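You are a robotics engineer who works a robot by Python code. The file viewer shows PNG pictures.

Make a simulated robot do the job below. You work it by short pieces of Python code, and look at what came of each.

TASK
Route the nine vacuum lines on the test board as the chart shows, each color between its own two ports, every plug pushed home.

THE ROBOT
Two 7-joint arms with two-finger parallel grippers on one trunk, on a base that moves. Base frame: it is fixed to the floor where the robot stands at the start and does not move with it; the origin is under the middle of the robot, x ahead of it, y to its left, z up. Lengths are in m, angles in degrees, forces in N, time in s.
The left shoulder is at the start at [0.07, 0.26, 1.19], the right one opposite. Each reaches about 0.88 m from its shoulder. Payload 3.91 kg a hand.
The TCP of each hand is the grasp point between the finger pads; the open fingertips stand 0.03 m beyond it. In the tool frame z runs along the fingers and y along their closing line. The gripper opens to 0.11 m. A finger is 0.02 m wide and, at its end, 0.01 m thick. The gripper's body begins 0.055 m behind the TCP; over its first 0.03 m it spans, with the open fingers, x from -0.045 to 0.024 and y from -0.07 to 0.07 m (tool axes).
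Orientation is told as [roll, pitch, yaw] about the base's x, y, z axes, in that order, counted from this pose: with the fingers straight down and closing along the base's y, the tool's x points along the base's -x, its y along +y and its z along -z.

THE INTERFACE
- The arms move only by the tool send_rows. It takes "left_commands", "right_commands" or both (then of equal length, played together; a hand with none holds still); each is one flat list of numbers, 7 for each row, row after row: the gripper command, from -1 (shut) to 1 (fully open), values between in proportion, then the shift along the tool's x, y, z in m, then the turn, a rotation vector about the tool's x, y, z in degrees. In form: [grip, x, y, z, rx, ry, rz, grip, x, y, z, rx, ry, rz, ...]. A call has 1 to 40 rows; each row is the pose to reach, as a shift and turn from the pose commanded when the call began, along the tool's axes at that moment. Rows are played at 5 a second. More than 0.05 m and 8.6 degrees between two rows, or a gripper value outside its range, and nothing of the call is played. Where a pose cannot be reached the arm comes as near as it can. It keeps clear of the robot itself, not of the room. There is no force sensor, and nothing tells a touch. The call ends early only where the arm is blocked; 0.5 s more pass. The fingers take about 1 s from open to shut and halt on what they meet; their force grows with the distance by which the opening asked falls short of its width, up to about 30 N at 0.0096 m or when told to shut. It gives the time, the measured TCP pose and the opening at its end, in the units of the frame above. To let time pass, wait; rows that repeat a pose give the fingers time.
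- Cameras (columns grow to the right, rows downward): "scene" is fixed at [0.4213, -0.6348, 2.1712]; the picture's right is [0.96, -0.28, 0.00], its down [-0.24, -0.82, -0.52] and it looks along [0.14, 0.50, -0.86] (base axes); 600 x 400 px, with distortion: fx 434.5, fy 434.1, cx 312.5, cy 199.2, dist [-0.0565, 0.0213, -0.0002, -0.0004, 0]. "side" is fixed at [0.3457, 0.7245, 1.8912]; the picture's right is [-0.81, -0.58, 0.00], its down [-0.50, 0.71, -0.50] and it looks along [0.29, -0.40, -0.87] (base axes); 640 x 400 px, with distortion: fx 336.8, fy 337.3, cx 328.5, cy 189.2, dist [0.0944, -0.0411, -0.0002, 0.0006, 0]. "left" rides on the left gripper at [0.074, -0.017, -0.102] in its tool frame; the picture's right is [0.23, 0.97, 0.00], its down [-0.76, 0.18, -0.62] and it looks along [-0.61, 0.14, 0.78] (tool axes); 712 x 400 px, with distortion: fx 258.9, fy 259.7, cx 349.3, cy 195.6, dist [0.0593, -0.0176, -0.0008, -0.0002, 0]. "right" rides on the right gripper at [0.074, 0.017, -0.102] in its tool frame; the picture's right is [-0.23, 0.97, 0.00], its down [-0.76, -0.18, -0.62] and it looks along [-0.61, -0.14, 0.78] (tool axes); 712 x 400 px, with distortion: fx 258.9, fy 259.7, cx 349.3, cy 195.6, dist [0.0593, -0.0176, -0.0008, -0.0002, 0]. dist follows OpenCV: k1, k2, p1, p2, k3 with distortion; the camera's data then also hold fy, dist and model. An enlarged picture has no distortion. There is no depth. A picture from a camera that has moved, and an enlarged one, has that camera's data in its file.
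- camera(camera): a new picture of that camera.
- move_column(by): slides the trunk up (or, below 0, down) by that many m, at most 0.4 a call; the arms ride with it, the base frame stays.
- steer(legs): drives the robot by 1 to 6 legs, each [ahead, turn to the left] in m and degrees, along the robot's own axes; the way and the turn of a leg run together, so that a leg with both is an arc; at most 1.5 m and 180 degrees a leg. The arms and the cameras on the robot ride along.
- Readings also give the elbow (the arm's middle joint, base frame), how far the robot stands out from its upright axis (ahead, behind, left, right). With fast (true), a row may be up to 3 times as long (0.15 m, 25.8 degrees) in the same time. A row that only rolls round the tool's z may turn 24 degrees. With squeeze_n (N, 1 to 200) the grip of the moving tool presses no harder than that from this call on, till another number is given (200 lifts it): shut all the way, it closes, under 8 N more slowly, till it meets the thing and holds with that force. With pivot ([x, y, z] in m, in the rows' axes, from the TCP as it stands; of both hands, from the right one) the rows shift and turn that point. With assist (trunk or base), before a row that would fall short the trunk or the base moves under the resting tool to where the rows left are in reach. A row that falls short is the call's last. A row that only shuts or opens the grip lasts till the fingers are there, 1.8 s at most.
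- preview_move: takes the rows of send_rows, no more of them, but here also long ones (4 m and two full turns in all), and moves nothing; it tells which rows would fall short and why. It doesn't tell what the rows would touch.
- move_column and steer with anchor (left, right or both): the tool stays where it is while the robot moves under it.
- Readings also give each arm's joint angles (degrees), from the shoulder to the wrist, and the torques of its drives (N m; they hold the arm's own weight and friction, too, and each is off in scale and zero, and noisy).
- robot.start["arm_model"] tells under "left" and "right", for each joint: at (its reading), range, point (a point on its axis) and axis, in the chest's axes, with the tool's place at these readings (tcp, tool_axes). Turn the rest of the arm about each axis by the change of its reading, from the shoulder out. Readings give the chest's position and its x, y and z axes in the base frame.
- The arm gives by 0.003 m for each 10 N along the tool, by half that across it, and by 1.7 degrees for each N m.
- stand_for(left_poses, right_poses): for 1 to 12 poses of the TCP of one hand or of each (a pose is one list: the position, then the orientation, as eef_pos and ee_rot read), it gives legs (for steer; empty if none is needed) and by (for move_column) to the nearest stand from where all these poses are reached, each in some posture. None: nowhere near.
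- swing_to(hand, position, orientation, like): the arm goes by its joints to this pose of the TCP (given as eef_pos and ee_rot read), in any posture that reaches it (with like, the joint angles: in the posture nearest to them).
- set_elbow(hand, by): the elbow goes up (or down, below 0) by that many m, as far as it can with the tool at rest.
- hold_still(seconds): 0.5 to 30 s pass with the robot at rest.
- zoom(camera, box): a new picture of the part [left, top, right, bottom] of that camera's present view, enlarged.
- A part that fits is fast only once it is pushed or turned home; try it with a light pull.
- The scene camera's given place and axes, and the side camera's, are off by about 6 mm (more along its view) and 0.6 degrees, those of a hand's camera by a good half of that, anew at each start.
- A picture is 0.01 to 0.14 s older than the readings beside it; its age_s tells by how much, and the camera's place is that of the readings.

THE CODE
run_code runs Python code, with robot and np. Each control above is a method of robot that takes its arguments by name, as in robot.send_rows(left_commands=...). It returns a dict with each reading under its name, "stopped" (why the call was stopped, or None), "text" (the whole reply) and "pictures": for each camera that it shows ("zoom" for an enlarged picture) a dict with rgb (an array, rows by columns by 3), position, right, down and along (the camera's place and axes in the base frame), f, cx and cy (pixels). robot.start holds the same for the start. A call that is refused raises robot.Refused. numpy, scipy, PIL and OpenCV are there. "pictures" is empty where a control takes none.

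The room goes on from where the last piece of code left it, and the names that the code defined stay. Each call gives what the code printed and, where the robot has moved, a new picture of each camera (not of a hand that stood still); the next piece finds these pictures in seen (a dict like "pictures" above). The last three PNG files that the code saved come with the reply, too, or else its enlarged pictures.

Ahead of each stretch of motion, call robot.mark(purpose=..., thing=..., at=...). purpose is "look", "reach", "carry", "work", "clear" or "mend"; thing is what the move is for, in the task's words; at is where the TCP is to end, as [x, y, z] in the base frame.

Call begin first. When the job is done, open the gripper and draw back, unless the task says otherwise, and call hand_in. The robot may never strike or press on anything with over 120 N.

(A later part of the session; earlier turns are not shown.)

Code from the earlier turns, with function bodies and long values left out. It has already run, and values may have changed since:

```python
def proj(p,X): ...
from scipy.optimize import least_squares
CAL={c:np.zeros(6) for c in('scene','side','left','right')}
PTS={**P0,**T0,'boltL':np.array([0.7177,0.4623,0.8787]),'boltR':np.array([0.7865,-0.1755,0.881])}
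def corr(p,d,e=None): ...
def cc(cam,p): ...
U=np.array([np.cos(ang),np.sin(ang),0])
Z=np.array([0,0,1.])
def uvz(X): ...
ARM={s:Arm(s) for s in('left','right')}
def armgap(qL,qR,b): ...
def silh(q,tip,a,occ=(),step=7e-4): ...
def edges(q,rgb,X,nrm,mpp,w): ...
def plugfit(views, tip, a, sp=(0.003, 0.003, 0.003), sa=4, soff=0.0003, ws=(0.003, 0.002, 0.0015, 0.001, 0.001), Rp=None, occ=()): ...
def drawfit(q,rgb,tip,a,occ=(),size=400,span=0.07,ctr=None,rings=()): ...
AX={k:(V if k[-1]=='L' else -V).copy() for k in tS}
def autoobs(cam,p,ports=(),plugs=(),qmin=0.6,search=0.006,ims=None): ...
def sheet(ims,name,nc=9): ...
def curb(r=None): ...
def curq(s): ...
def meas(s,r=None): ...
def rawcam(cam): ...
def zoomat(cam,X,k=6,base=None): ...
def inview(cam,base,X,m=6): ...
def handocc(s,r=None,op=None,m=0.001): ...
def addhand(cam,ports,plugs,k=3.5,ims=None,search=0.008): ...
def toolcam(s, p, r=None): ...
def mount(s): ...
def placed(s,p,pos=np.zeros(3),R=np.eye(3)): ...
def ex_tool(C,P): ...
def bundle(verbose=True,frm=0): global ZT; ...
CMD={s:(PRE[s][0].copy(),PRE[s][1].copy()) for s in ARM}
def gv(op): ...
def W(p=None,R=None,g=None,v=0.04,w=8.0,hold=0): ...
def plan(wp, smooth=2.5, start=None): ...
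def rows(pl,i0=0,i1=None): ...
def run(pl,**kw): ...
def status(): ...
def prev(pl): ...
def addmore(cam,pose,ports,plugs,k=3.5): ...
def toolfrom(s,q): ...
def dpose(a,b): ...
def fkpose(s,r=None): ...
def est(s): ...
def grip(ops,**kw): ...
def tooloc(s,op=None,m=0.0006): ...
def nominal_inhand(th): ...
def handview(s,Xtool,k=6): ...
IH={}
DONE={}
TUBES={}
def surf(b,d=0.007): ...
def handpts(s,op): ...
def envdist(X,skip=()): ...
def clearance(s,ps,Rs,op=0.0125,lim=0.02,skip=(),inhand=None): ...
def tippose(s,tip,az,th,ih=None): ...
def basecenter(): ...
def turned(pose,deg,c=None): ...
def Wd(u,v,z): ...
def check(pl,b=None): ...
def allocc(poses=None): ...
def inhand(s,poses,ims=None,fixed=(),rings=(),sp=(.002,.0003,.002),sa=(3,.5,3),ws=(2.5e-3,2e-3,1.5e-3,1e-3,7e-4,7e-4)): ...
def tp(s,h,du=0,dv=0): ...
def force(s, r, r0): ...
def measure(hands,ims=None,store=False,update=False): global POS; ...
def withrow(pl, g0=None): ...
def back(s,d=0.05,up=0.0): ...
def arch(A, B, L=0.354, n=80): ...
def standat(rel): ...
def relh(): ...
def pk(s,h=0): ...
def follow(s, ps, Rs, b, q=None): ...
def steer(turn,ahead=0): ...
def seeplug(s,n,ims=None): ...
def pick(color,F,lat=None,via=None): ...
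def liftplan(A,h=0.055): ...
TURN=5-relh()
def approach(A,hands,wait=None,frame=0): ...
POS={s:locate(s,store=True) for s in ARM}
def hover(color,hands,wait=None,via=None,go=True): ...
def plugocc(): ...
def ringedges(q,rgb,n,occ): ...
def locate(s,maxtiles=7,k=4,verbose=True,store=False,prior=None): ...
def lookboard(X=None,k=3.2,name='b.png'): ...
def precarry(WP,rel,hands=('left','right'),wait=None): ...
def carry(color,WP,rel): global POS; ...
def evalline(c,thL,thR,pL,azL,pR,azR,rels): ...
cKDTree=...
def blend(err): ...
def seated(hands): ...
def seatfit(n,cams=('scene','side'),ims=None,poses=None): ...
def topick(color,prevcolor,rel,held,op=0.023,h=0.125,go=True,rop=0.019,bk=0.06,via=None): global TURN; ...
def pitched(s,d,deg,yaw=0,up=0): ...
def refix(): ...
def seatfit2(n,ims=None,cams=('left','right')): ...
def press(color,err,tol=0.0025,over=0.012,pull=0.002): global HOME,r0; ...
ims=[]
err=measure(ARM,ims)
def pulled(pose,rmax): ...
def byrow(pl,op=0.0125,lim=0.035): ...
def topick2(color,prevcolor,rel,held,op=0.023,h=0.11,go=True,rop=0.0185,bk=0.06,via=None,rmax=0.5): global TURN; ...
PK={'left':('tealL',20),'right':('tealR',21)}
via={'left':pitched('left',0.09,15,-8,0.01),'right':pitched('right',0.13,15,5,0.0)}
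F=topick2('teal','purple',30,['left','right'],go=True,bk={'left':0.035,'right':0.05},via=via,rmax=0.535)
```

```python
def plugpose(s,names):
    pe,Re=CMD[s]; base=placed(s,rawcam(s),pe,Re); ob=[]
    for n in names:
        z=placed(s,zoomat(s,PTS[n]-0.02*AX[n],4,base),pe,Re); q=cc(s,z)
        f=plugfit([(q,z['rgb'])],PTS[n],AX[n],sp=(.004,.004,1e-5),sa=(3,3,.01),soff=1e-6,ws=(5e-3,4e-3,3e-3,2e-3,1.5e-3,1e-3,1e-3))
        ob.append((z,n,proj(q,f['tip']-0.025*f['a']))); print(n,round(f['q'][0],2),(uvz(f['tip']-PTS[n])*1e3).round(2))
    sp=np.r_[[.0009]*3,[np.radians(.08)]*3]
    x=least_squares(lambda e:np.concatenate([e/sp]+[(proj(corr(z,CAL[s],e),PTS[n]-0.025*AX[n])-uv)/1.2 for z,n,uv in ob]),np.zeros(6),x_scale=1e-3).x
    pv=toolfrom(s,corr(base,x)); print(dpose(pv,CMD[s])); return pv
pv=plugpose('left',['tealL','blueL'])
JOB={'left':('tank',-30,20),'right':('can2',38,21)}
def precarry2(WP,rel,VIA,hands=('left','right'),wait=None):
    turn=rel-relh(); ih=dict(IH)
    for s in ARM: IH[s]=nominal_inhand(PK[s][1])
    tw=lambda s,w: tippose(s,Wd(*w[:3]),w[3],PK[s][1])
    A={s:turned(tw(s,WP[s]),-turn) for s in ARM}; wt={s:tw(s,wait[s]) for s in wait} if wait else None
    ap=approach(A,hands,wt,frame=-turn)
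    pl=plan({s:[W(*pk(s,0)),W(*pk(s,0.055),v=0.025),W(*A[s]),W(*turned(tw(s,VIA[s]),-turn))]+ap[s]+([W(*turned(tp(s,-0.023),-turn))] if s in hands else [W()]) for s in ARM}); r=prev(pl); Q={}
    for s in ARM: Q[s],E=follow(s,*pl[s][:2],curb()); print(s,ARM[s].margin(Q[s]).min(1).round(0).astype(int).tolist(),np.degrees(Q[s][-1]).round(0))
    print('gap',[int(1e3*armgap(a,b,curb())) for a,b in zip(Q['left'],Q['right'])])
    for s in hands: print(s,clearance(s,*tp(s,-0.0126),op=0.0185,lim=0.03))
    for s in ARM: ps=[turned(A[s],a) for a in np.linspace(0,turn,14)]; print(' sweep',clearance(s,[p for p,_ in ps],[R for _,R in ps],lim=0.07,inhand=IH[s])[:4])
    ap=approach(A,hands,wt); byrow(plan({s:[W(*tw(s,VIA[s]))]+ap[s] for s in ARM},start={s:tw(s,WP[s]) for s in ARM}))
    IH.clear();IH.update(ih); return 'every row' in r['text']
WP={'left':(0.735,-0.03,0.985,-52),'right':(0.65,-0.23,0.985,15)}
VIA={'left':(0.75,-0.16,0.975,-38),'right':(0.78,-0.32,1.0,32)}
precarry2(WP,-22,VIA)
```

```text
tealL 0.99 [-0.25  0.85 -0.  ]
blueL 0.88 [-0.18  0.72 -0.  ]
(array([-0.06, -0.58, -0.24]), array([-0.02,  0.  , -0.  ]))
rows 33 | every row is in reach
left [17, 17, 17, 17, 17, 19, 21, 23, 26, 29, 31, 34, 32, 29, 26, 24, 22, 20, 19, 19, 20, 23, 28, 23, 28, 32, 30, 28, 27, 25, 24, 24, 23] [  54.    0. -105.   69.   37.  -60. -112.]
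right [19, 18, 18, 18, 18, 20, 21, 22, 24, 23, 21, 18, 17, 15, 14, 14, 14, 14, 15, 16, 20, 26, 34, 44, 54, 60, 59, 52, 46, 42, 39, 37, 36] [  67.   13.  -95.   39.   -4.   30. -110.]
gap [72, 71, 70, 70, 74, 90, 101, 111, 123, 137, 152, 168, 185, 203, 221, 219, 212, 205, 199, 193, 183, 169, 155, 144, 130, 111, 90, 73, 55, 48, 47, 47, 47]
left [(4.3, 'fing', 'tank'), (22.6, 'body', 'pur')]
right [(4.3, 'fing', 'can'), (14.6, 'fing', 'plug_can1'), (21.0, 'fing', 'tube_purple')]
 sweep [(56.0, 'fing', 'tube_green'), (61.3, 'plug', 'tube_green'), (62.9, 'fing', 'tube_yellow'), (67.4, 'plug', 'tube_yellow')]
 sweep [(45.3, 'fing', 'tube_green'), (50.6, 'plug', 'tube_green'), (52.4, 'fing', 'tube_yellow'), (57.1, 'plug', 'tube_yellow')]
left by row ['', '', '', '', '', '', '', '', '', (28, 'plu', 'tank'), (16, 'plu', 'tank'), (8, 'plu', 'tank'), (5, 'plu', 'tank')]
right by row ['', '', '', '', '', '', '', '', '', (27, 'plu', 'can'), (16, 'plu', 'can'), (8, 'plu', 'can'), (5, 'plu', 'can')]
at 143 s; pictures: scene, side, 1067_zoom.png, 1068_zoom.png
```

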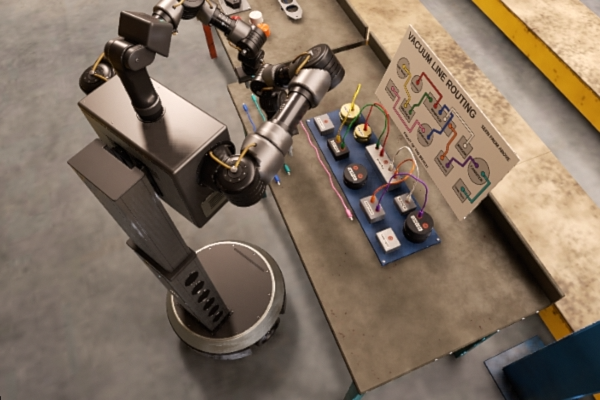

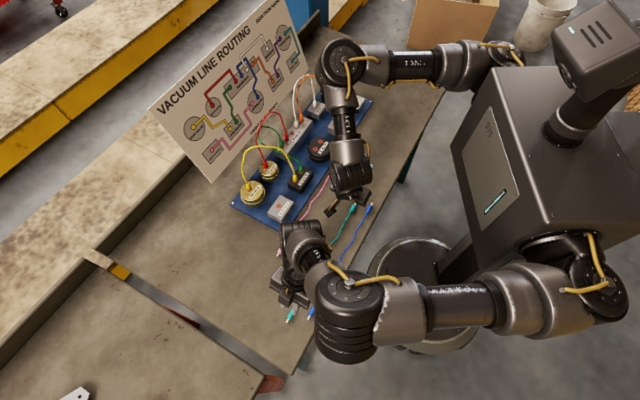

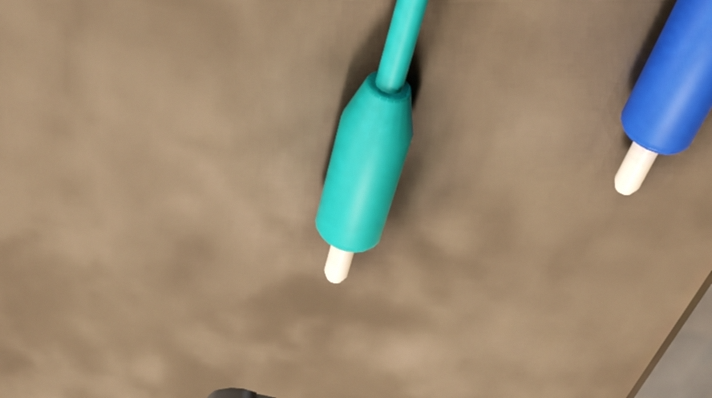

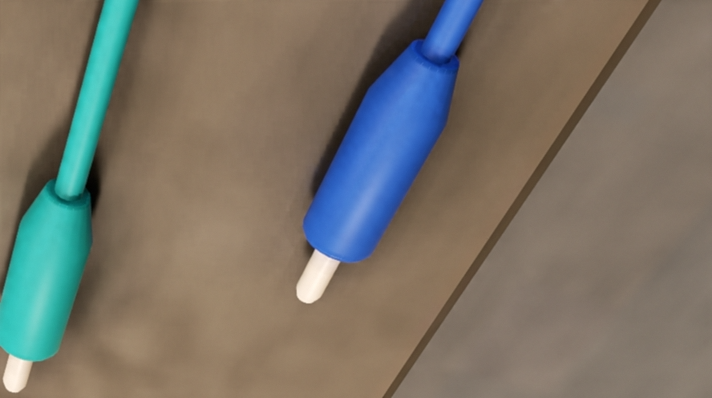

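```python
CMD['left']=pv; F['left']=seeplug('left','tealL')
pick('teal',F); carry('teal',WP,-22)
tw=lambda s,w: tippose(s,Wd(*w[:3]),w[3],PK[s][1])
pl=hover('teal',['left','right'],via={s:[tw(s,VIA[s])] for s in ARM},go=False); byrow(pl)
```

```text
see left tealL d [-0.29 -0.02 -0.  ] yaw 0.6 q 1.0 est-cmd [0.06 0.58 0.24]
left [(1.3, 'fing', 'table')]
right [(1.3, 'fing', 'table')]
rows 7 | every row is in reach
l t 145.1 uvz [0.5987 0.5713 0.8931] err [-0.3  1.9  0.3] [0.3 0.1 0. ] op 0.0121 q [89, 10, -126, 82, -68, -11, -136] tq [29.87, -0.86, 4.9, -2.47, -0.67, -0.17, 0.0]
r t 145.1 uvz [0.5991 0.208  0.8925] err [-0.9  0.1 -0.2] [ 0.3  0.1 -0.1] op 0.0124 q [91, -5, -129, 99, -66, 10, -48] tq [21.12, 0.58, 5.41, -0.12, -0.57, 0.47, 0.0]
chest z 1.3039
left margin [18, 17, 17, 19, 21, 23, 26, 29, 31, 34, 31, 28, 26, 23, 21, 20, 19, 18, 18, 18] e 0.0 [  46.   39.  -90.  126.   31.  -53. -138.] [(5.1, 'plug', 'table'), (6.7, 'fing', 'table')]
right margin [17, 18, 18, 20, 21, 23, 24, 23, 20, 18, 16, 15, 14, 13, 13, 14, 15, 16, 17, 17] e 0.0 [  57.   54.  -98.  127.   18.  -37. -120.] [(5.1, 'plug', 'table'), (6.7, 'fing', 'table')]
gap [69, 67, 69, 85, 95, 105, 118, 132, 148, 165, 183, 201, 220, 216, 209, 203, 197, 193, 190, 189]
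span [313, 311, 306, 298, 286, 274, 263, 253, 244, 236, 229, 224, 219, 216, 214, 214, 214, 215, 216, 217]
rows 20 | every row is in reach
l t 149.7 uvz [0.6089 0.4356 1.0216] err [-1.1  2.2  0.4] [ 0.1 -0.2  0.2] op 0.012 q [47, 39, -92, 126, 34, -53, -139] tq [18.53, 1.97, 6.37, 5.51, 1.64, 0.58, -0.06]
r t 149.7 uvz [0.7313 0.2209 1.0222] err [-0.1  1.9  0.6] [ 0.2 -0.1 -0. ] op 0.0123 q [61, 53, -104, 127, 22, -37, -120] tq [15.15, 4.06, 6.84, 4.18, 1.53, 0.65, 0.05]
chest z 1.308
base [0.1986, 0.1243, -15.6] turned -51.81 rel heading -21.9
 locate left {'res2': 32, 'res1': 26, 'pur1': 31, 'pur2': 15, 'm5': 26, 'm4': 26, 'sen': 26, 'm3': 60, 'm2': 26, 'tank': 48, 'can1': 11, 'can2': 21} rms 0.12 vis-est [0.01 0.16 0.38] vis-cmd [0.94 1.04 0.2 ] [-0.1  -0.18  0.09]
 locate right {'tank': 60, 'pur2': 26, 'pur1': 29, 'res2': 16, 'can2': 20, 'can1': 16, 'sen': 15, 'res1': 12, 'sol2': 12, 'm5': 22, 'm4': 16, 'm3': 60, 'm2': 28, 'm1': 29, 'heat': 13} rms 0.17 vis-est [0.32 0.05 0.33] vis-cmd [0.06 0.77 0.92] [-0.04 -0.12 -0.05]
 inhand left tip [-2.476e+01 -3.000e-02  3.747e+01] d [ 0.29 -0.03  0.35] th 19.8 ay -0.1 n [28, 143] q [0.93 0.91] off [[0.0, 0.0], [-0.0, -0.02]] sd [0.13 0.21 0.14]
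 inhand right tip [-2.455e+01 -3.000e-02  3.753e+01] d [ 0.22 -0.03 -0.14] th 20.9 ay 0.1 n [33, 149] q [0.73 0.82] off [[-0.01, 0.01], [-0.01, -0.08]] sd [0.1  0.2  0.14]
left margin [19, 21, 26, 23, 23, 29, 31, 29, 27, 26, 25, 25, 25] e 0.0 [  57.    2. -106.   74.   37.  -64. -112.] [(5.0, 'plug', 'tank')]
right margin [19, 23, 30, 39, 49, 58, 60, 56, 50, 45, 41, 40, 40] e 0.0 [  69.   17.  -92.   46.   -8.   26. -112.] [(5.0, 'plug', 'can'), (17.8, 'fing', 'plug_can1')]
gap [186, 175, 161, 149, 138, 123, 102, 84, 65, 52, 48, 48, 48]
span [213, 202, 188, 175, 165, 150, 130, 114, 110, 113, 116, 116, 116]
rows 13 | every row is in reach
left by row ['', '', '', '', '', '', '', '', '', (28, 'plu', 'tank'), (16, 'plu', 'tank'), (8, 'plu', 'tank'), (5, 'plu', 'tank')]
right by row ['', '', '', '', '', '', '', '', '', (27, 'plu', 'can'), (16, 'plu', 'can'), (8, 'plu', 'can'), (5, 'plu', 'can')]
at 153 s; pictures: scene, right, left, side, a.png
```

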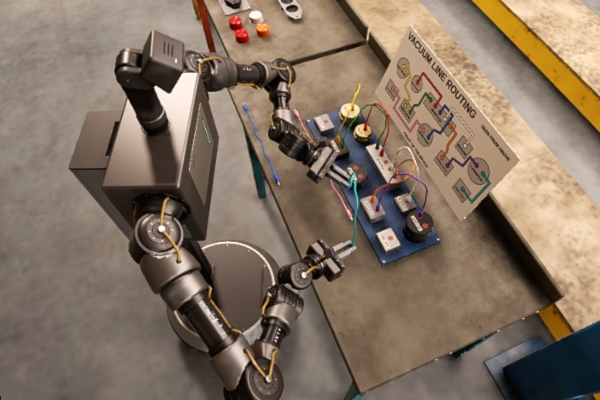

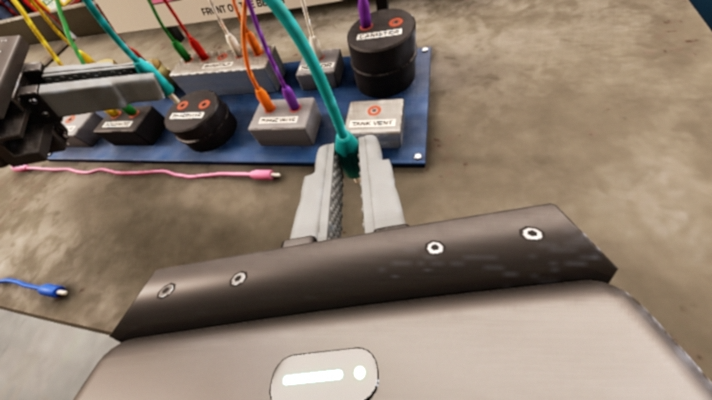

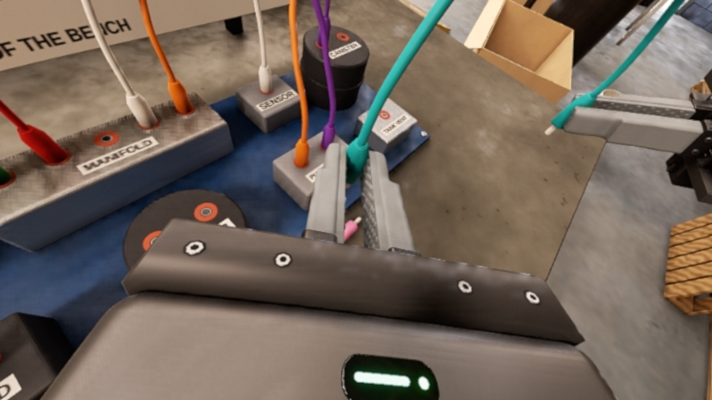

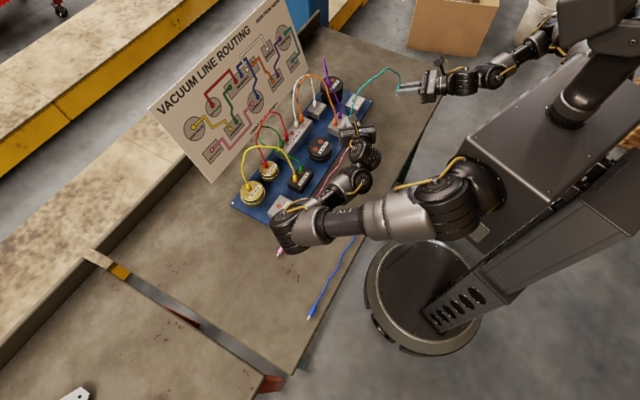

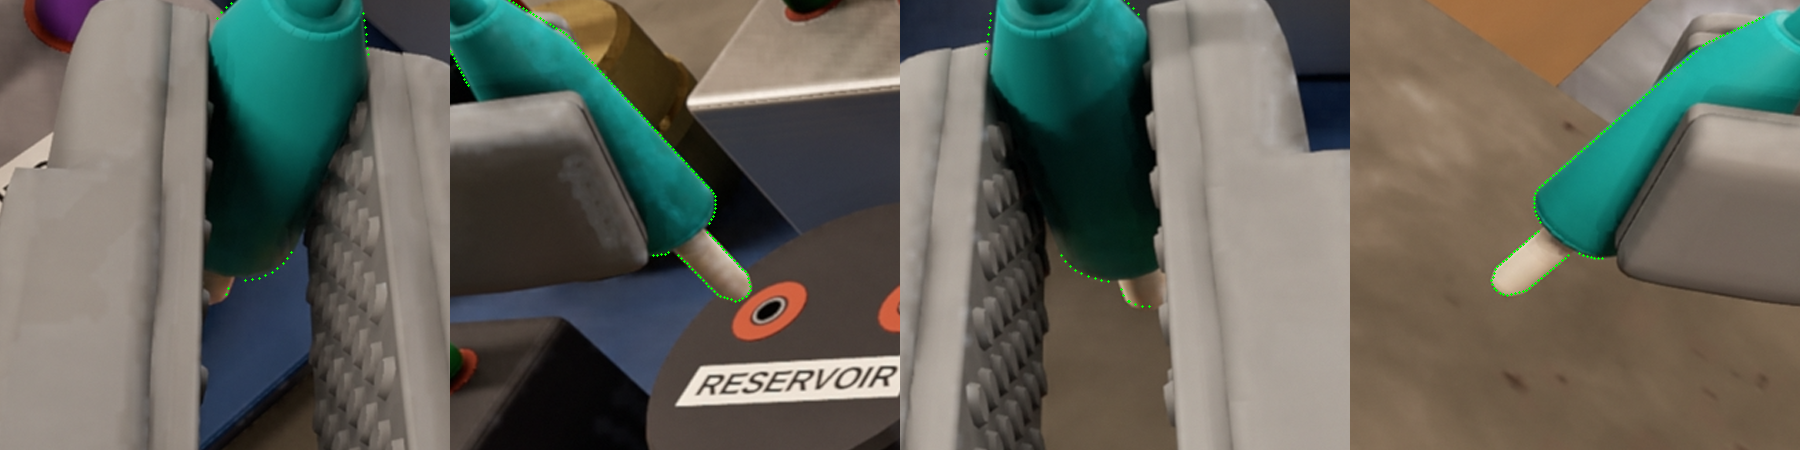

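```python
ims=[]
for n in['pur2','can1']: seatfit2(n,ims)
sheet(ims,'b.png',4)
hover('teal',['left','right'],via={s:[tw(s,VIA[s])] for s in ARM})
ims=[];err=measure(ARM,ims);sheet(ims,'a.png',4);seated(ARM)
```

```text
pur2 purple tip [ 5.000e-02  1.000e-02 -1.198e+01] tilt [-0.3  0. ] [73, 111] [0.99 0.94] sd 0.14
can1 purple tip [ -0.09  -0.09 -12.  ] tilt [ 0.4 -0.9] [131] [0.79] sd 0.27
left margin [19, 21, 26, 23, 23, 29, 31, 29, 27, 26, 25, 25, 25] e 0.0 [  57.    2. -106.   74.   37.  -64. -112.] [(5.0, 'plug', 'tank')]
right margin [19, 23, 30, 39, 49, 58, 60, 56, 50, 45, 41, 40, 40] e 0.0 [  69.   17.  -92.   46.   -8.   26. -112.] [(5.0, 'plug', 'can'), (17.8, 'fing', 'plug_can1')]
gap [186, 175, 161, 149, 138, 123, 102, 84, 65, 52, 48, 48, 48]
span [213, 202, 188, 175, 165, 150, 130, 114, 110, 113, 116, 116, 116]
rows 13 | every row is in reach
l t 156.0 uvz [ 0.783  -0.1935  0.9403] err [-1.3  0.2 -1.5] [0.  0.  0.2] op 0.012 q [44, -1, -86, 72, 46, -53, -141] tq [22.83, -5.03, 5.14, 5.12, 1.32, 0.62, 0.0]
r t 156.0 uvz [ 0.8945 -0.2411  0.9805] err [-0.6  1.2 -1.6] [ 0.2  0.1 -0.1] op 0.0123 q [71, 16, -102, 46, 1, 26, -102] tq [27.15, 1.22, 6.13, -0.18, 1.84, 0.36, -0.02]
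chest z 1.3068
 locate left {'tank': 13, 'can1': 17, 'can2': 38, 'pur1': 29, 'sen': 26} rms 0.18 vis-est [ 0.   -0.37  1.3 ] vis-cmd [-0.66 -0.76  0.08] [ 0.07 -0.1   0.21]
 locate right {'can2': 16, 'sen': 25, 'm5': 25, 'pur2': 22, 'pur1': 13, 'm4': 14, 'm3': 27, 'm2': 19, 'm1': 10, 'reg': 17, 'res2': 60, 'res1': 35, 'egr': 22, 'heat': 18} rms 0.31 vis-est [ 0.36 -0.57  0.46] vis-cmd [ 0.26 -0.13 -0.55] [0.21 0.06 0.04]
 inhand left tip [-2.489e+01 -2.000e-02  3.811e+01] d [-0.12  0.01  0.64] th 20.6 ay 0.0 n [26, 0] q [0.73 0.  ] off [[0.0, -0.0], [0.0, 0.0]] sd [0.81 0.52 1.28]
left tip-port mm [-0.07 -0.91  4.77] tilt [ 0.73 -0.4 ]
 inhand right tip [-2.463e+01 -3.000e-02  3.740e+01] d [-0.08  0.   -0.13] th 21.1 ay 0.1 n [34, 77] q [1.   0.51] off [[-0.0, 0.0], [0.0, -0.0]] sd [0.2  0.13 0.22]
right tip-port mm [ 0.09 -0.08  4.46] tilt [0.07 0.38]
left depth by first fit [-0.55 -0.63  5.11]
right depth by first fit [0.21 0.02 4.49]
at 156 s; pictures: scene, right, left, side, b.png, a.png
```

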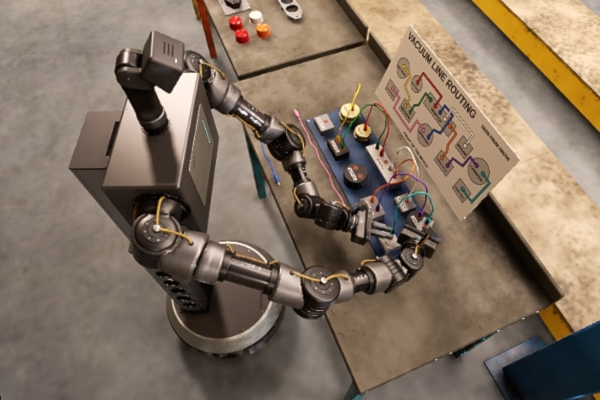

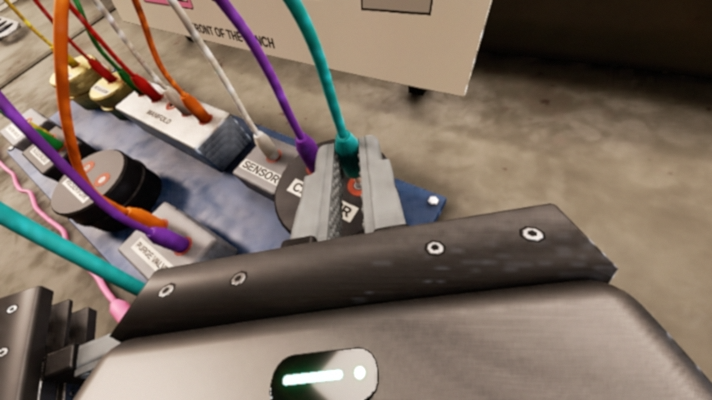

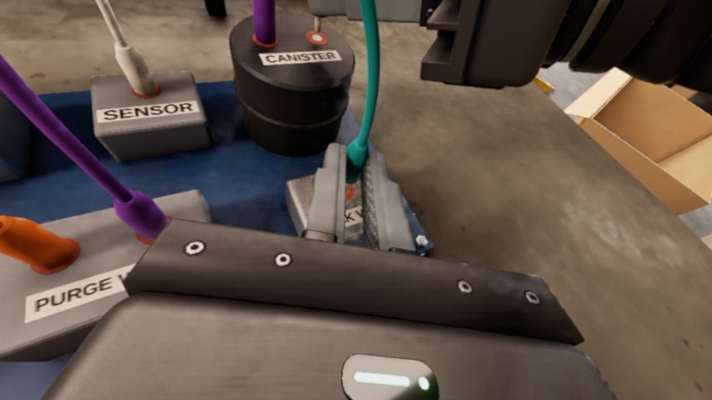

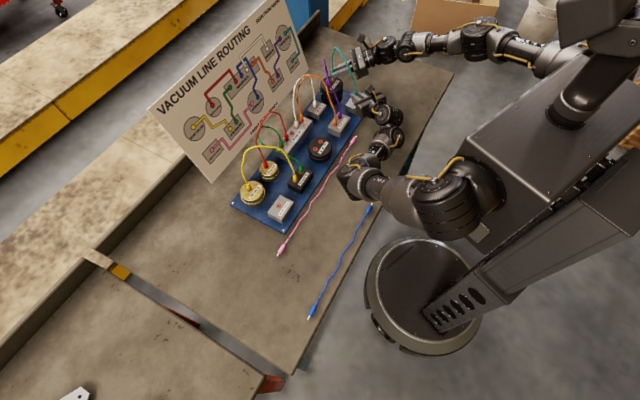

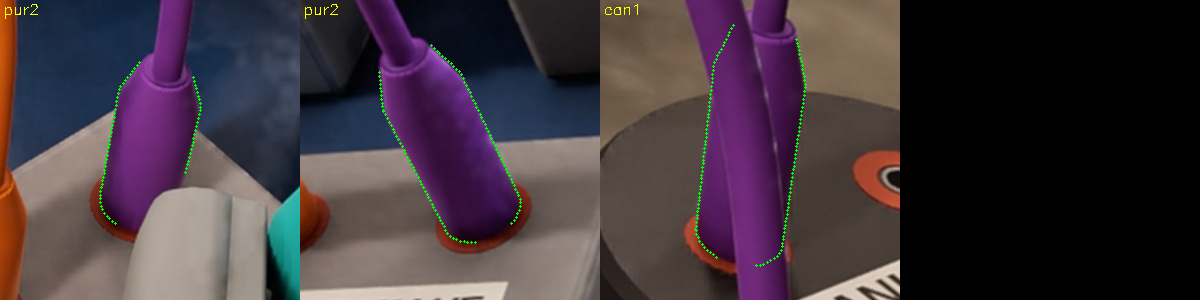

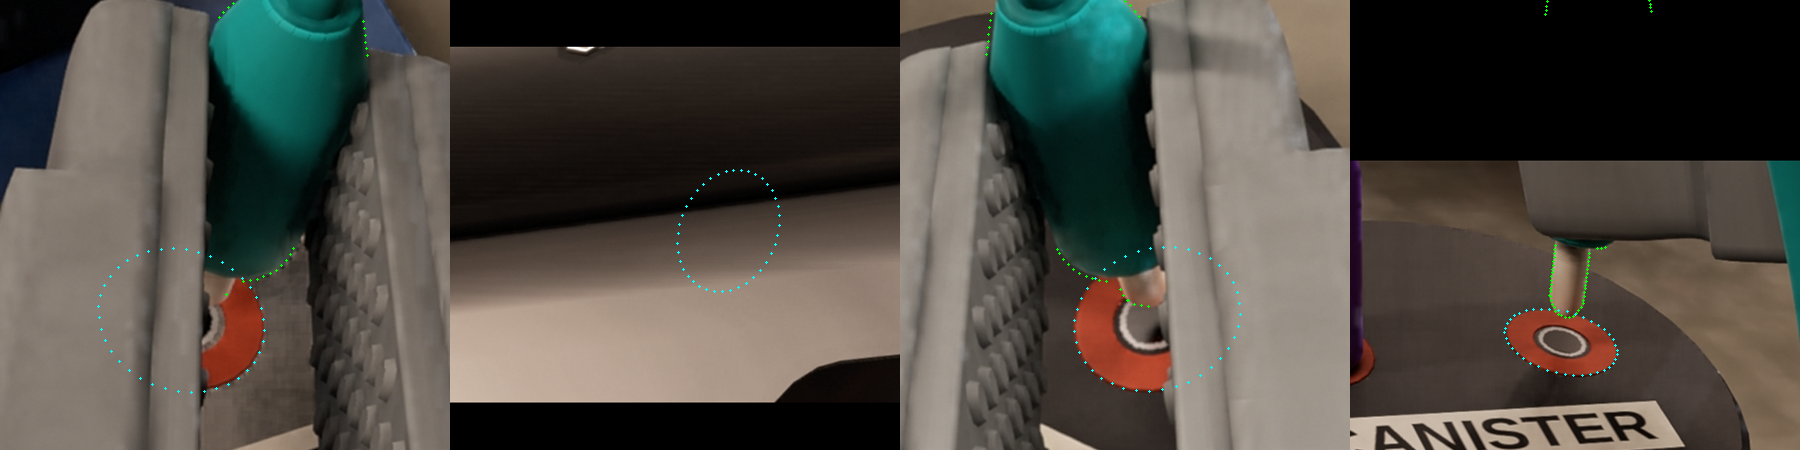

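```python
def firsterr(hands): return {s:POS[s][0]+POS[s][1]@IH[s][0]-PTS[JOB[s][0]] for s in hands}
press('teal',firsterr(ARM))
ims=[];measure(ARM,ims);sheet(ims,'a.png',4);seated(ARM)
```

```text
l t 158.1 uvz [ 0.7846 -0.1933  0.9215] err [-0.2 -0.2  8.8] [-0.8 -1.3  0.3] op 0.012 q [42, -2, -86, 67, 46, -49, -138] tq [7.81, -2.78, 0.09, -0.25, -2.41, -1.45, 0.04]
r t 158.1 uvz [ 0.8928 -0.2411  0.9645] err [-2.1  1.2 10.9] [ 0.7 -1.3 -0.1] op 0.0124 q [68, 14, -101, 39, 3, 30, -103] tq [13.86, -0.23, -0.17, 0.27, -2.02, 0.19, 0.0]
chest z 1.3075
push force [array([  2.2,  -8.1, -22.8]), array([ -0.1,   3.2, -16.3])]
l t 158.9 uvz [ 0.7855 -0.1939  0.924 ] err [ 0.6 -0.8 -2.7] [0.2 0.3 0.1] op 0.012 q [42, -1, -86, 70, 45, -51, -139] tq [26.9, -4.82, 5.89, 6.33, 2.67, 0.9, -0.12]
r t 158.9 uvz [ 0.8952 -0.2418  0.9643] err [ 0.2  0.5 -3.3] [0.3 0.1 0. ] op 0.0123 q [69, 15, -102, 43, 2, 28, -103] tq [27.17, 1.23, 6.19, -0.62, 2.11, 0.21, 0.06]
chest z 1.3066
pull force [array([-2.5,  5.8,  7.5]), array([ 1.1, -0.3,  0.3])]
 locate left {'pur2': 26, 'can1': 17, 'pur1': 29, 'sen': 26} rms 0.15 vis-est [-0.63  0.67  0.84] vis-cmd [-0.39 -0.91 -2.36] [0.24 0.18 0.09]
 locate right {'can1': 13, 'sen': 26, 'pur2': 26, 'pur1': 13, 'm5': 26, 'm4': 14, 'm3': 28, 'm2': 20, 'm1': 13, 'res2': 59, 'res1': 59, 'sol2': 13, 'reg': 15, 'egr': 21, 'heat': 11} rms 0.28 vis-est [-0.19  0.7   0.46] vis-cmd [-0.05 -0.11 -2.7 ] [0.31 0.01 0.11]
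 inhand left tip [-2.479e+01 -2.000e-02  3.808e+01] d [-0.02  0.02  0.6 ] th 20.7 ay 0.0 n [26, 0] q [0.92 0.  ] off [[0.0, -0.0], [0.0, 0.0]] sd [0.72 0.49 1.28]
left tip-port mm [  0.54  -0.38 -12.82] tilt [ 0.57 -0.32]
 inhand right tip [-2.413e+01 -2.000e-02  3.802e+01] d [0.43 0.01 0.49] th 22.6 ay 0.0 n [32, 75] q [0.75 0.19] off [[0.0, 0.0], [-0.01, -0.01]] sd [0.24 0.17 0.25]
right tip-port mm [  0.19   0.48 -11.88] tilt [1.27 1.48]
left depth by first fit [  0.07  -0.09 -12.59]
right depth by first fit [ -0.3    0.11 -12.1 ]
at 159 s; pictures: scene, right, left, side, a.png
```

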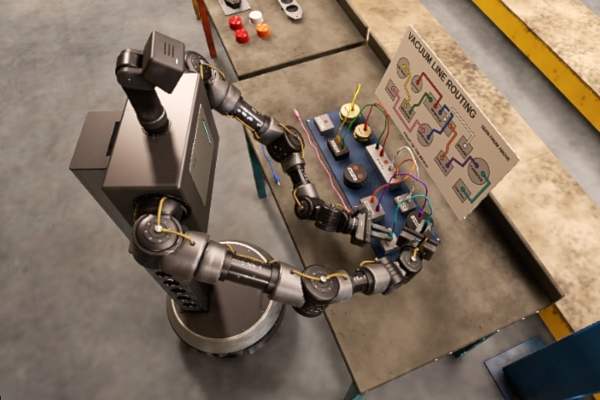

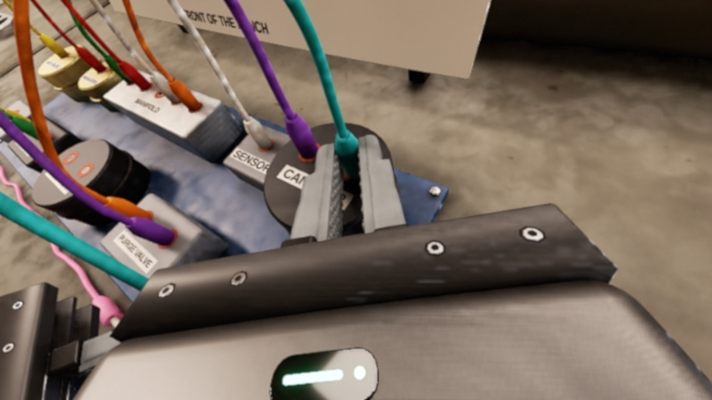

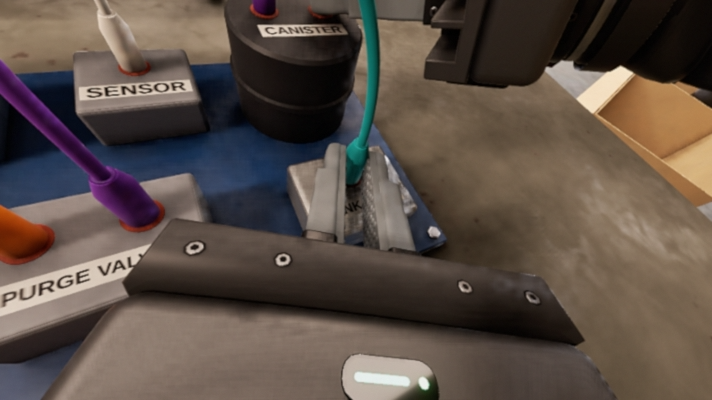

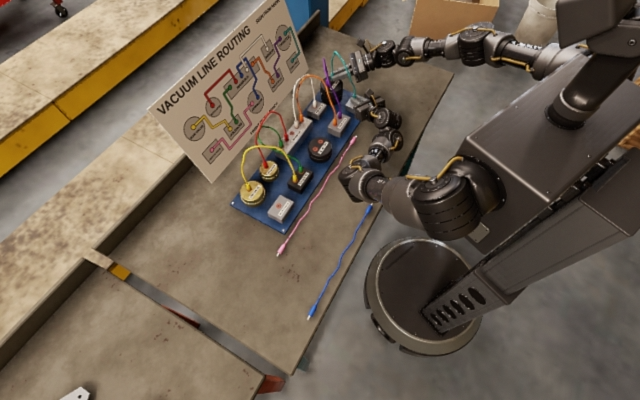

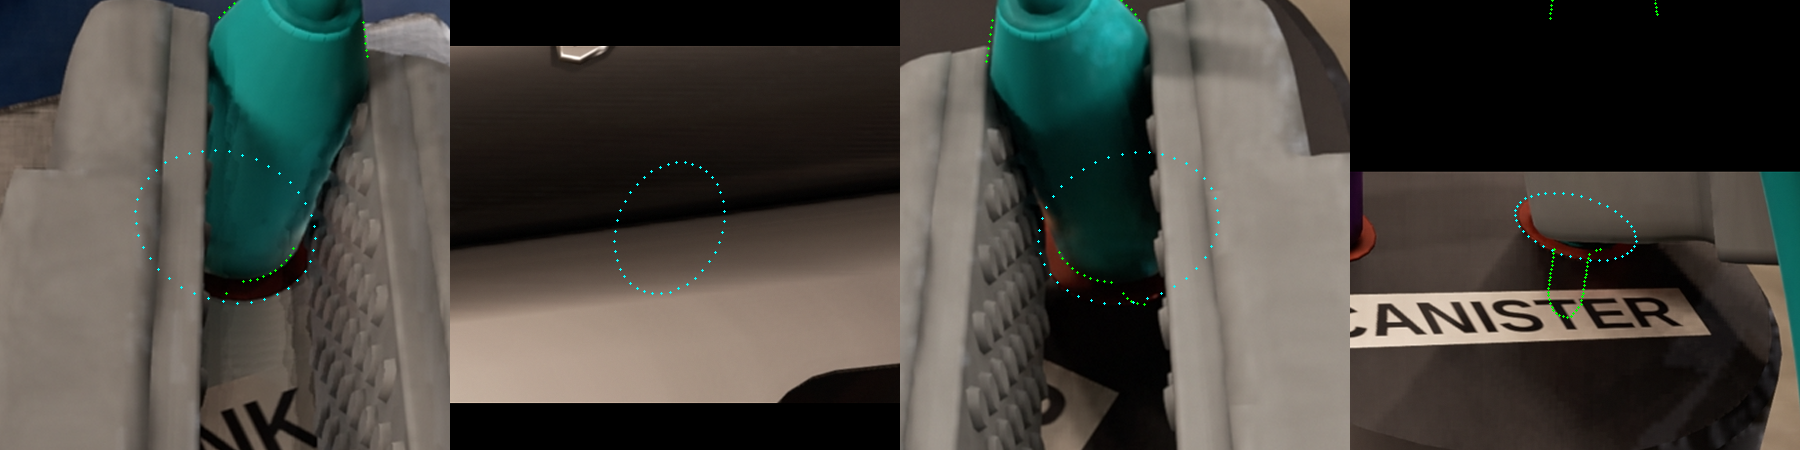

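```python
DONE.update(tank='teal',can2='teal'); TUBES['teal']=arch(PTS['can2'],PTS['tank'],0.344)
PK={'left':('blueL',24),'right':('blueR',19)}
via={'left':pitched('left',0.10,15,-5,0.015),'right':pitched('right',0.15,15,0,-0.01)}
topick2('blue','teal',28,['left','right'],go=False,bk={'left':0.035,'right':0.05},via=via,rmax=0.54,rop=0.021,op=0.025)
```

```text
left margin [22, 21, 20, 20, 22, 25, 21, 21, 25, 27, 28, 28, 28, 27, 26, 25, 24, 23, 21, 19, 17, 16, 15, 14] e 0.0 [ 108.    9. -133.  113.  -69.   -6. -110.] [(4.9, 'fing', 'plug_tank'), (6.6, 'fing', 'tank'), (10.3, 'fing', 'tube_teal')]
right margin [39, 40, 43, 48, 53, 58, 56, 52, 49, 46, 43, 39, 36, 34, 31, 29, 28, 26, 25, 24, 23, 20, 18, 17] e 0.0 [ 107.   -6. -121.  120.  -63.   15.  -32.] [(5.7, 'fing', 'plug_can2'), (7.1, 'fing', 'can'), (10.9, 'fing', 'tube_teal'), (13.2, 'fing', 'plug_can1'), (18.6, 'fing', 'tube_purple')]
gap [48, 52, 62, 81, 105, 125, 138, 142, 139, 139, 142, 138, 123, 109, 96, 85, 76, 70, 66, 64, 64, 64, 53, 50]
left by row [(3, 'fin', 'plug_tank'), (3, 'fin', 'plug_tank'), (6, 'fin', 'plug_tank'), (18, 'fin', 'tank'), (28, 'fin', 'tank'), '', '', '', '', '', '', '', '', '', '', '', '', '', '', '', '', '', '', '']
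right by row [(4, 'fin', 'plug_can2'), (4, 'fin', 'plug_can2'), (10, 'fin', 'plug_can2'), (22, 'fin', 'can'), '', '', '', '', '', '', '', '', '', '', '', '', '', '', '', '', '', '', '', '']
rows 26 | every row is in reach
rows 24 | every row is in reach
 sweep [(38.4, 'fing', 'tube_green'), (44.8, 'fing', 'tube_yellow'), (47.9, 'body', 'tube_green'), (51.9, 'fing', 'plug_sol2')]
 sweep []
NOT RUN
at 159 s; pictures: scene, side
```

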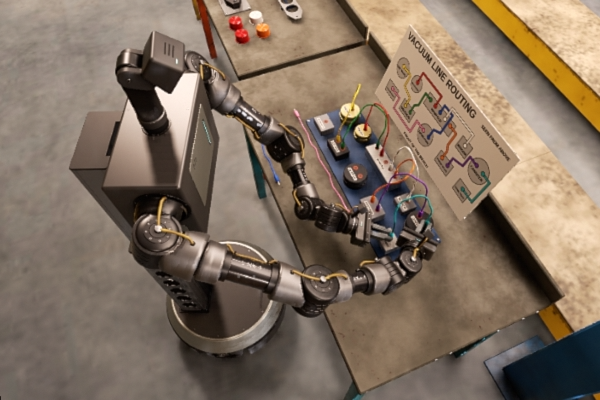

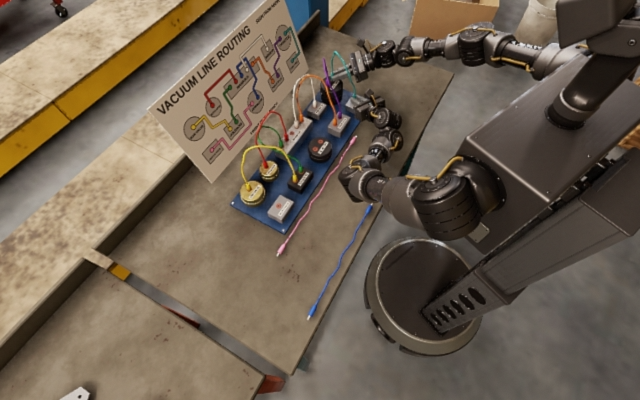

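```python
F=topick2('blue','teal',28,['left','right'],go=True,bk={'left':0.035,'right':0.05},via=via,rmax=0.53,rop=0.021,op=0.025,h=0.125)
lookboard(PTS['m3']-0.05*U+0.08*Z)
```

```text
left margin [22, 21, 20, 20, 22, 25, 20, 21, 24, 26, 27, 28, 27, 27, 26, 25, 24, 23, 21, 19, 18, 16, 15, 14] e 0.0 [ 111.    8. -133.  116.  -69.   -4. -107.] [(4.9, 'fing', 'plug_tank'), (6.6, 'fing', 'tank'), (10.3, 'fing', 'tube_teal')]
right margin [39, 40, 43, 48, 53, 58, 56, 52, 49, 46, 42, 39, 36, 34, 31, 29, 28, 26, 25, 24, 23, 20, 18, 17] e 0.0 [ 109.   -6. -121.  121.  -63.   17.  -32.] [(5.7, 'fing', 'plug_can2'), (7.1, 'fing', 'can'), (10.9, 'fing', 'tube_teal'), (13.2, 'fing', 'plug_can1'), (18.6, 'fing', 'tube_purple')]
gap [48, 52, 62, 81, 105, 125, 138, 142, 139, 139, 142, 139, 123, 108, 95, 84, 74, 67, 62, 59, 59, 60, 49, 45]
left by row [(3, 'fin', 'plug_tank'), (3, 'fin', 'plug_tank'), (6, 'fin', 'plug_tank'), (18, 'fin', 'tank'), (28, 'fin', 'tank'), '', '', '', '', '', '', '', '', '', '', '', '', '', '', '', '', '', '', '']
right by row [(4, 'fin', 'plug_can2'), (4, 'fin', 'plug_can2'), (10, 'fin', 'plug_can2'), (22, 'fin', 'can'), '', '', '', '', '', '', '', '', '', '', '', '', '', '', '', '', '', '', '', '']
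rows 26 | every row is in reach
rows 24 | every row is in reach
 sweep [(49.0, 'fing', 'tube_green'), (55.1, 'fing', 'tube_yellow')]
 sweep []
l t 166.2 uvz [0.7416 0.1188 1.0154] err [-0.2  0.6 -2.3] [-0.3  0.   0.1] op 0.0247 q [109, 9, -130, 115, -72, -5, -108] tq [26.6, 0.21, 4.3, -2.07, -1.3, -0.01, 0.02]
r t 166.2 uvz [ 0.4934 -0.1073  1.0169] err [-0.3  0.  -1. ] [ 0.  -0.   0.1] op 0.0251 q [105, -4, -116, 121, -70, 16, -33] tq [19.29, 2.14, 5.64, -0.96, -0.5, 0.54, 0.01]
chest z 1.306
base [0.1974, 0.1258, 34.8] turned 49.85 rel heading 27.9
rows 4 | every row is in reach
l t 170.3 uvz [0.5511 0.5323 0.9716] err [-0.1  0.1 -1.1] [ 0.  -0.2  0.1] op 0.0247 q [103, 10, -133, 108, -70, -9, -112] tq [27.23, 0.04, 4.5, -1.72, -1.06, -0.15, 0.04]
r t 170.3 uvz [0.5503 0.1823 0.9724] err [-1.4  0.6 -0.5] [ 0.  -0.2 -0. ] op 0.0251 q [99, -5, -120, 117, -69, 11, -34] tq [18.19, 1.88, 5.16, -0.43, -0.36, 0.34, -0.01]
chest z 1.3061
 locate left {} rms None vis-est [0. 0. 0.] vis-cmd [-0.19 -0.13 -1.78] [-0.05 -0.18  0.15]
 locate right {'res2': 27, 'sen': 30, 'pur1': 26, 'pur2': 17} rms 0.16 vis-est [-0.05 -0.01  0.32] vis-cmd [-1.27  0.76 -0.13] [-0.07 -0.15 -0.06]
 see left blueL d [-0.36  0.18 -0.  ] yaw 0.4 q 0.94 est-cmd [0. 0. 0.]
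 see right blueR d [-0.31  0.18 -0.  ] yaw 0.2 q 1.0 est-cmd [ 0.05  0.01 -0.32]
at 170 s; pictures: scene, right, left, side, a.png, b.png
```

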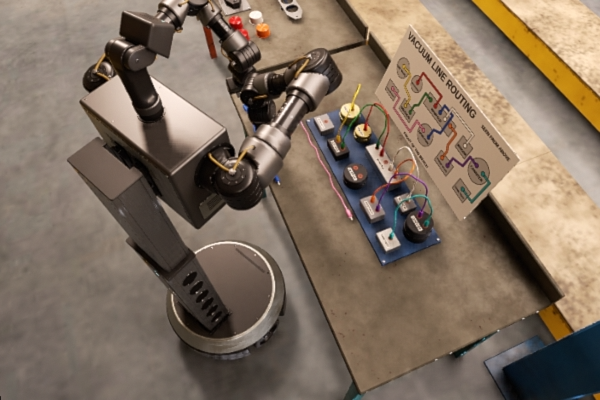

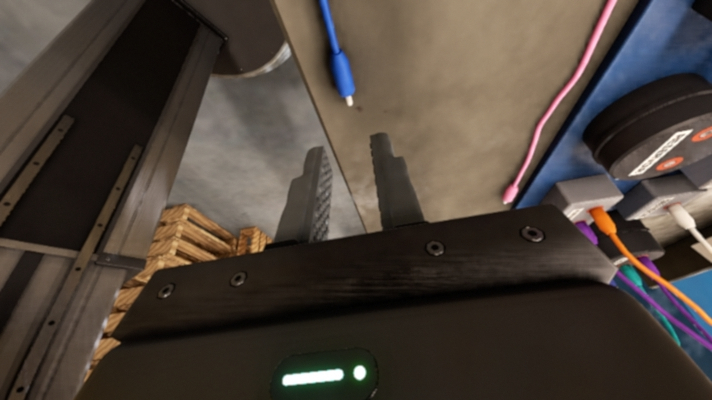

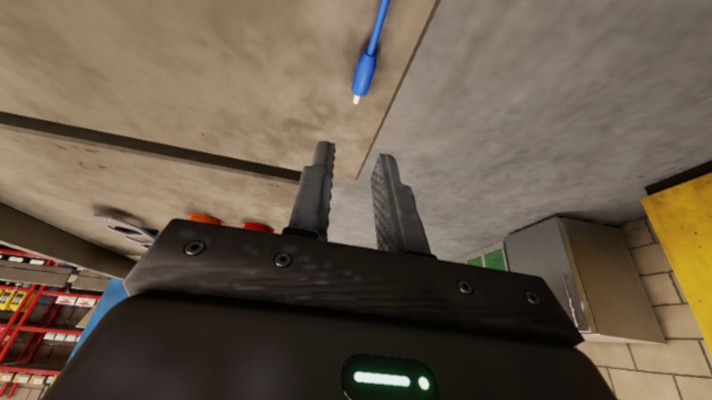

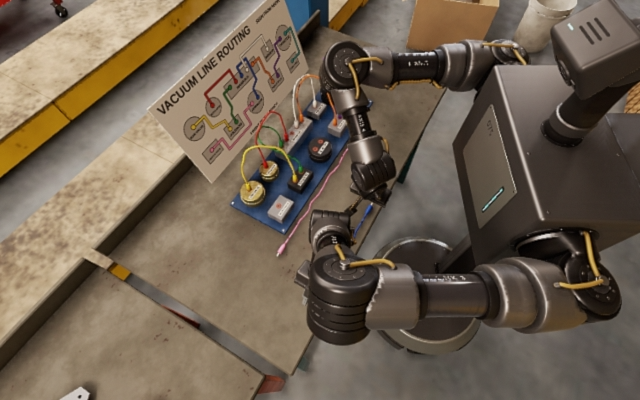

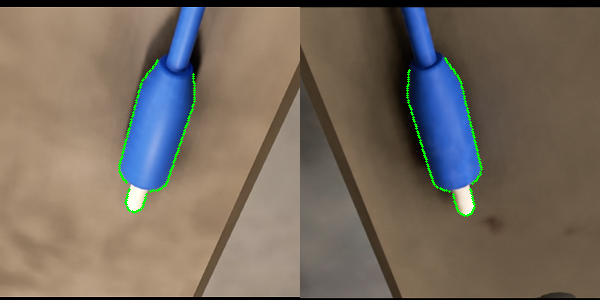

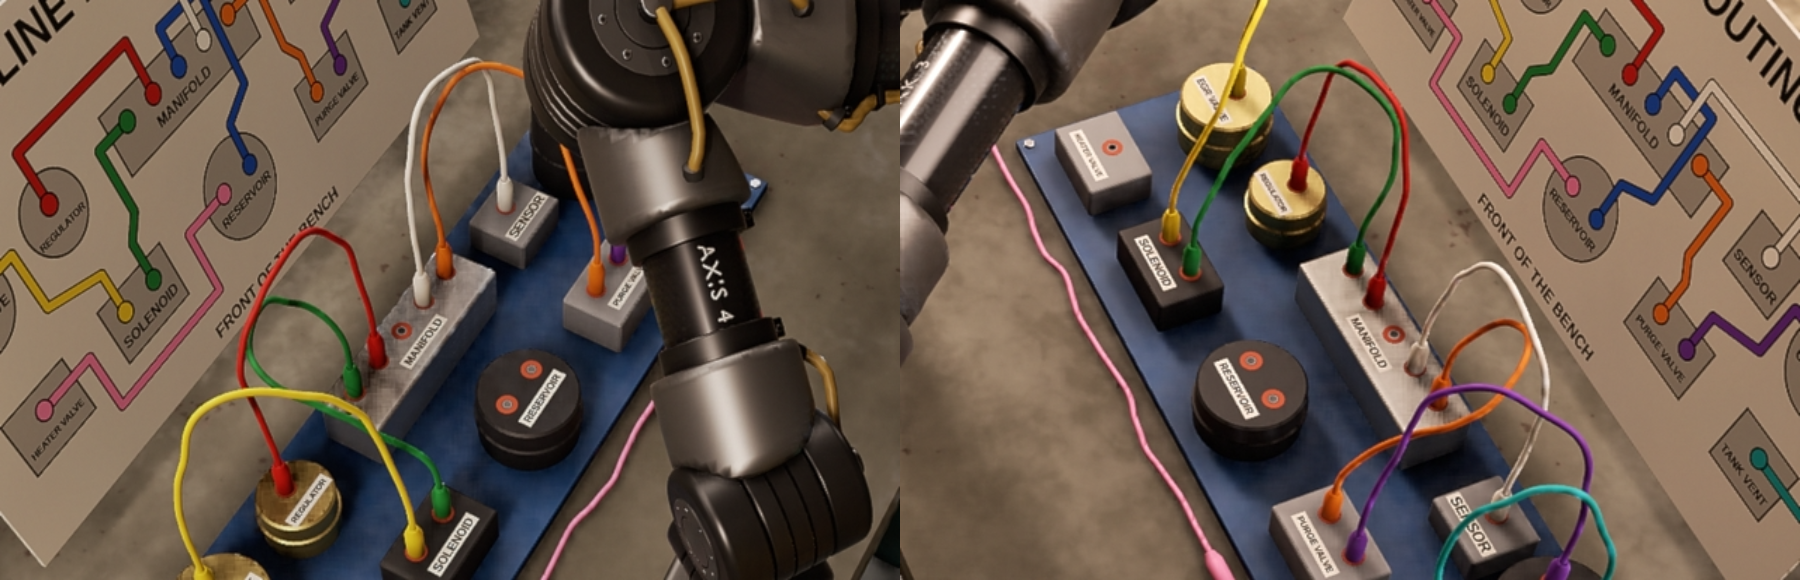

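```python
JOB={'left':('m3',-7,24),'right':('res2',20,19)}
WP={'left':(0.75,0.11,0.985,-28),'right':(0.72,-0.07,0.975,35)}
VIA={'left':(0.85,0.07,0.97,-10),'right':(0.76,-0.045,0.96,33)}
WAIT={'right':(0.78,-0.025,0.95,30)}
precarry2(WP,-3,VIA,hands=['left'],wait=WAIT)
PL=tippose('left',PTS['m3']-0.0126*Z,-7,24,nominal_inhand(24)); PR=tippose('right',Wd(*WAIT['right'][:3]),30,19,nominal_inhand(19))
H={s:np.vstack(list(handpts(s,0.0185).values()))@P[1].T+P[0] for s,P in[('left',PL),('right',PR)]}; T=arch(PTS['m3'],Wd(*WAIT['right'][:3])+0.0126*Z,0.334)
print('hand-hand',cKDTree(H['left']).query(H['right'])[0].min(),'own tube',[cKDTree(H[s]).query(T[8:-8])[0].min() for s in H],{k:round(v,3) for k,v in envdist(T[8:]).items() if v<0.04})
print(clearance('right',*tippose('right',PTS['res2']-0.0126*Z,20,19,nominal_inhand(19)),op=0.02,lim=0.04))
```

```text
rows 29 | every row is in reach
left [14, 14, 14, 14, 15, 16, 18, 20, 22, 25, 27, 26, 25, 23, 21, 20, 19, 19, 19, 19, 24, 31, 40, 36, 34, 32, 31, 30, 30] [  57.    7.  -96.   72.   21.  -61. -104.]
right [16, 16, 16, 16, 17, 19, 22, 20, 17, 15, 13, 11, 10, 10, 10, 10, 11, 12, 14, 16, 18, 21, 23, 26, 28, 29, 29, 29, 29] [  55.   42. -100.  115.   27.  -39. -123.]
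gap [52, 50, 49, 49, 55, 71, 88, 96, 107, 119, 132, 147, 162, 178, 194, 194, 185, 176, 167, 158, 145, 120, 86, 59, 46, 41, 39, 40, 41]
left [(4.1, 'fing', 'man'), (6.1, 'fing', 'plug_m2'), (8.2, 'fing', 'plug_m4'), (10.4, 'fing', 'tube_red'), (11.5, 'box', 'res'), (15.5, 'fing', 'tube_white'), (25.4, 'body', 'res'), (29.7, 'fing', 'res')]
 sweep [(58.6, 'fing', 'tube_green'), (62.1, 'plug', 'tube_green'), (65.3, 'fing', 'tube_yellow'), (67.9, 'plug', 'tube_yellow')]
 sweep [(55.6, 'fing', 'tube_green'), (60.2, 'plug', 'res'), (62.2, 'plug', 'tube_green'), (62.3, 'fing', 'tube_yellow')]
left by row ['', '', '', '', '', (18, 'fin', 'tube_red'), (12, 'fin', 'plug_m2'), (8, 'plu', 'man'), (5, 'plu', 'man')]
right by row ['', '', '', '', (34, 'fin', 'tube_orange'), (31, 'fin', 'tube_orange'), (31, 'fin', 'tube_orange'), (31, 'fin', 'tube_orange'), (31, 'fin', 'tube_orange')]
hand-hand 0.031207293092575576 own tube [np.float64(0.04589560438823529), np.float64(0.050888473506301234)] {'tube_white': np.float64(0.032), 'tube_red': np.float64(0.036)}
[(4.3, 'fing', 'res'), (37.4, 'body', 'pur')]
at 170 s; pictures: scene, side
```

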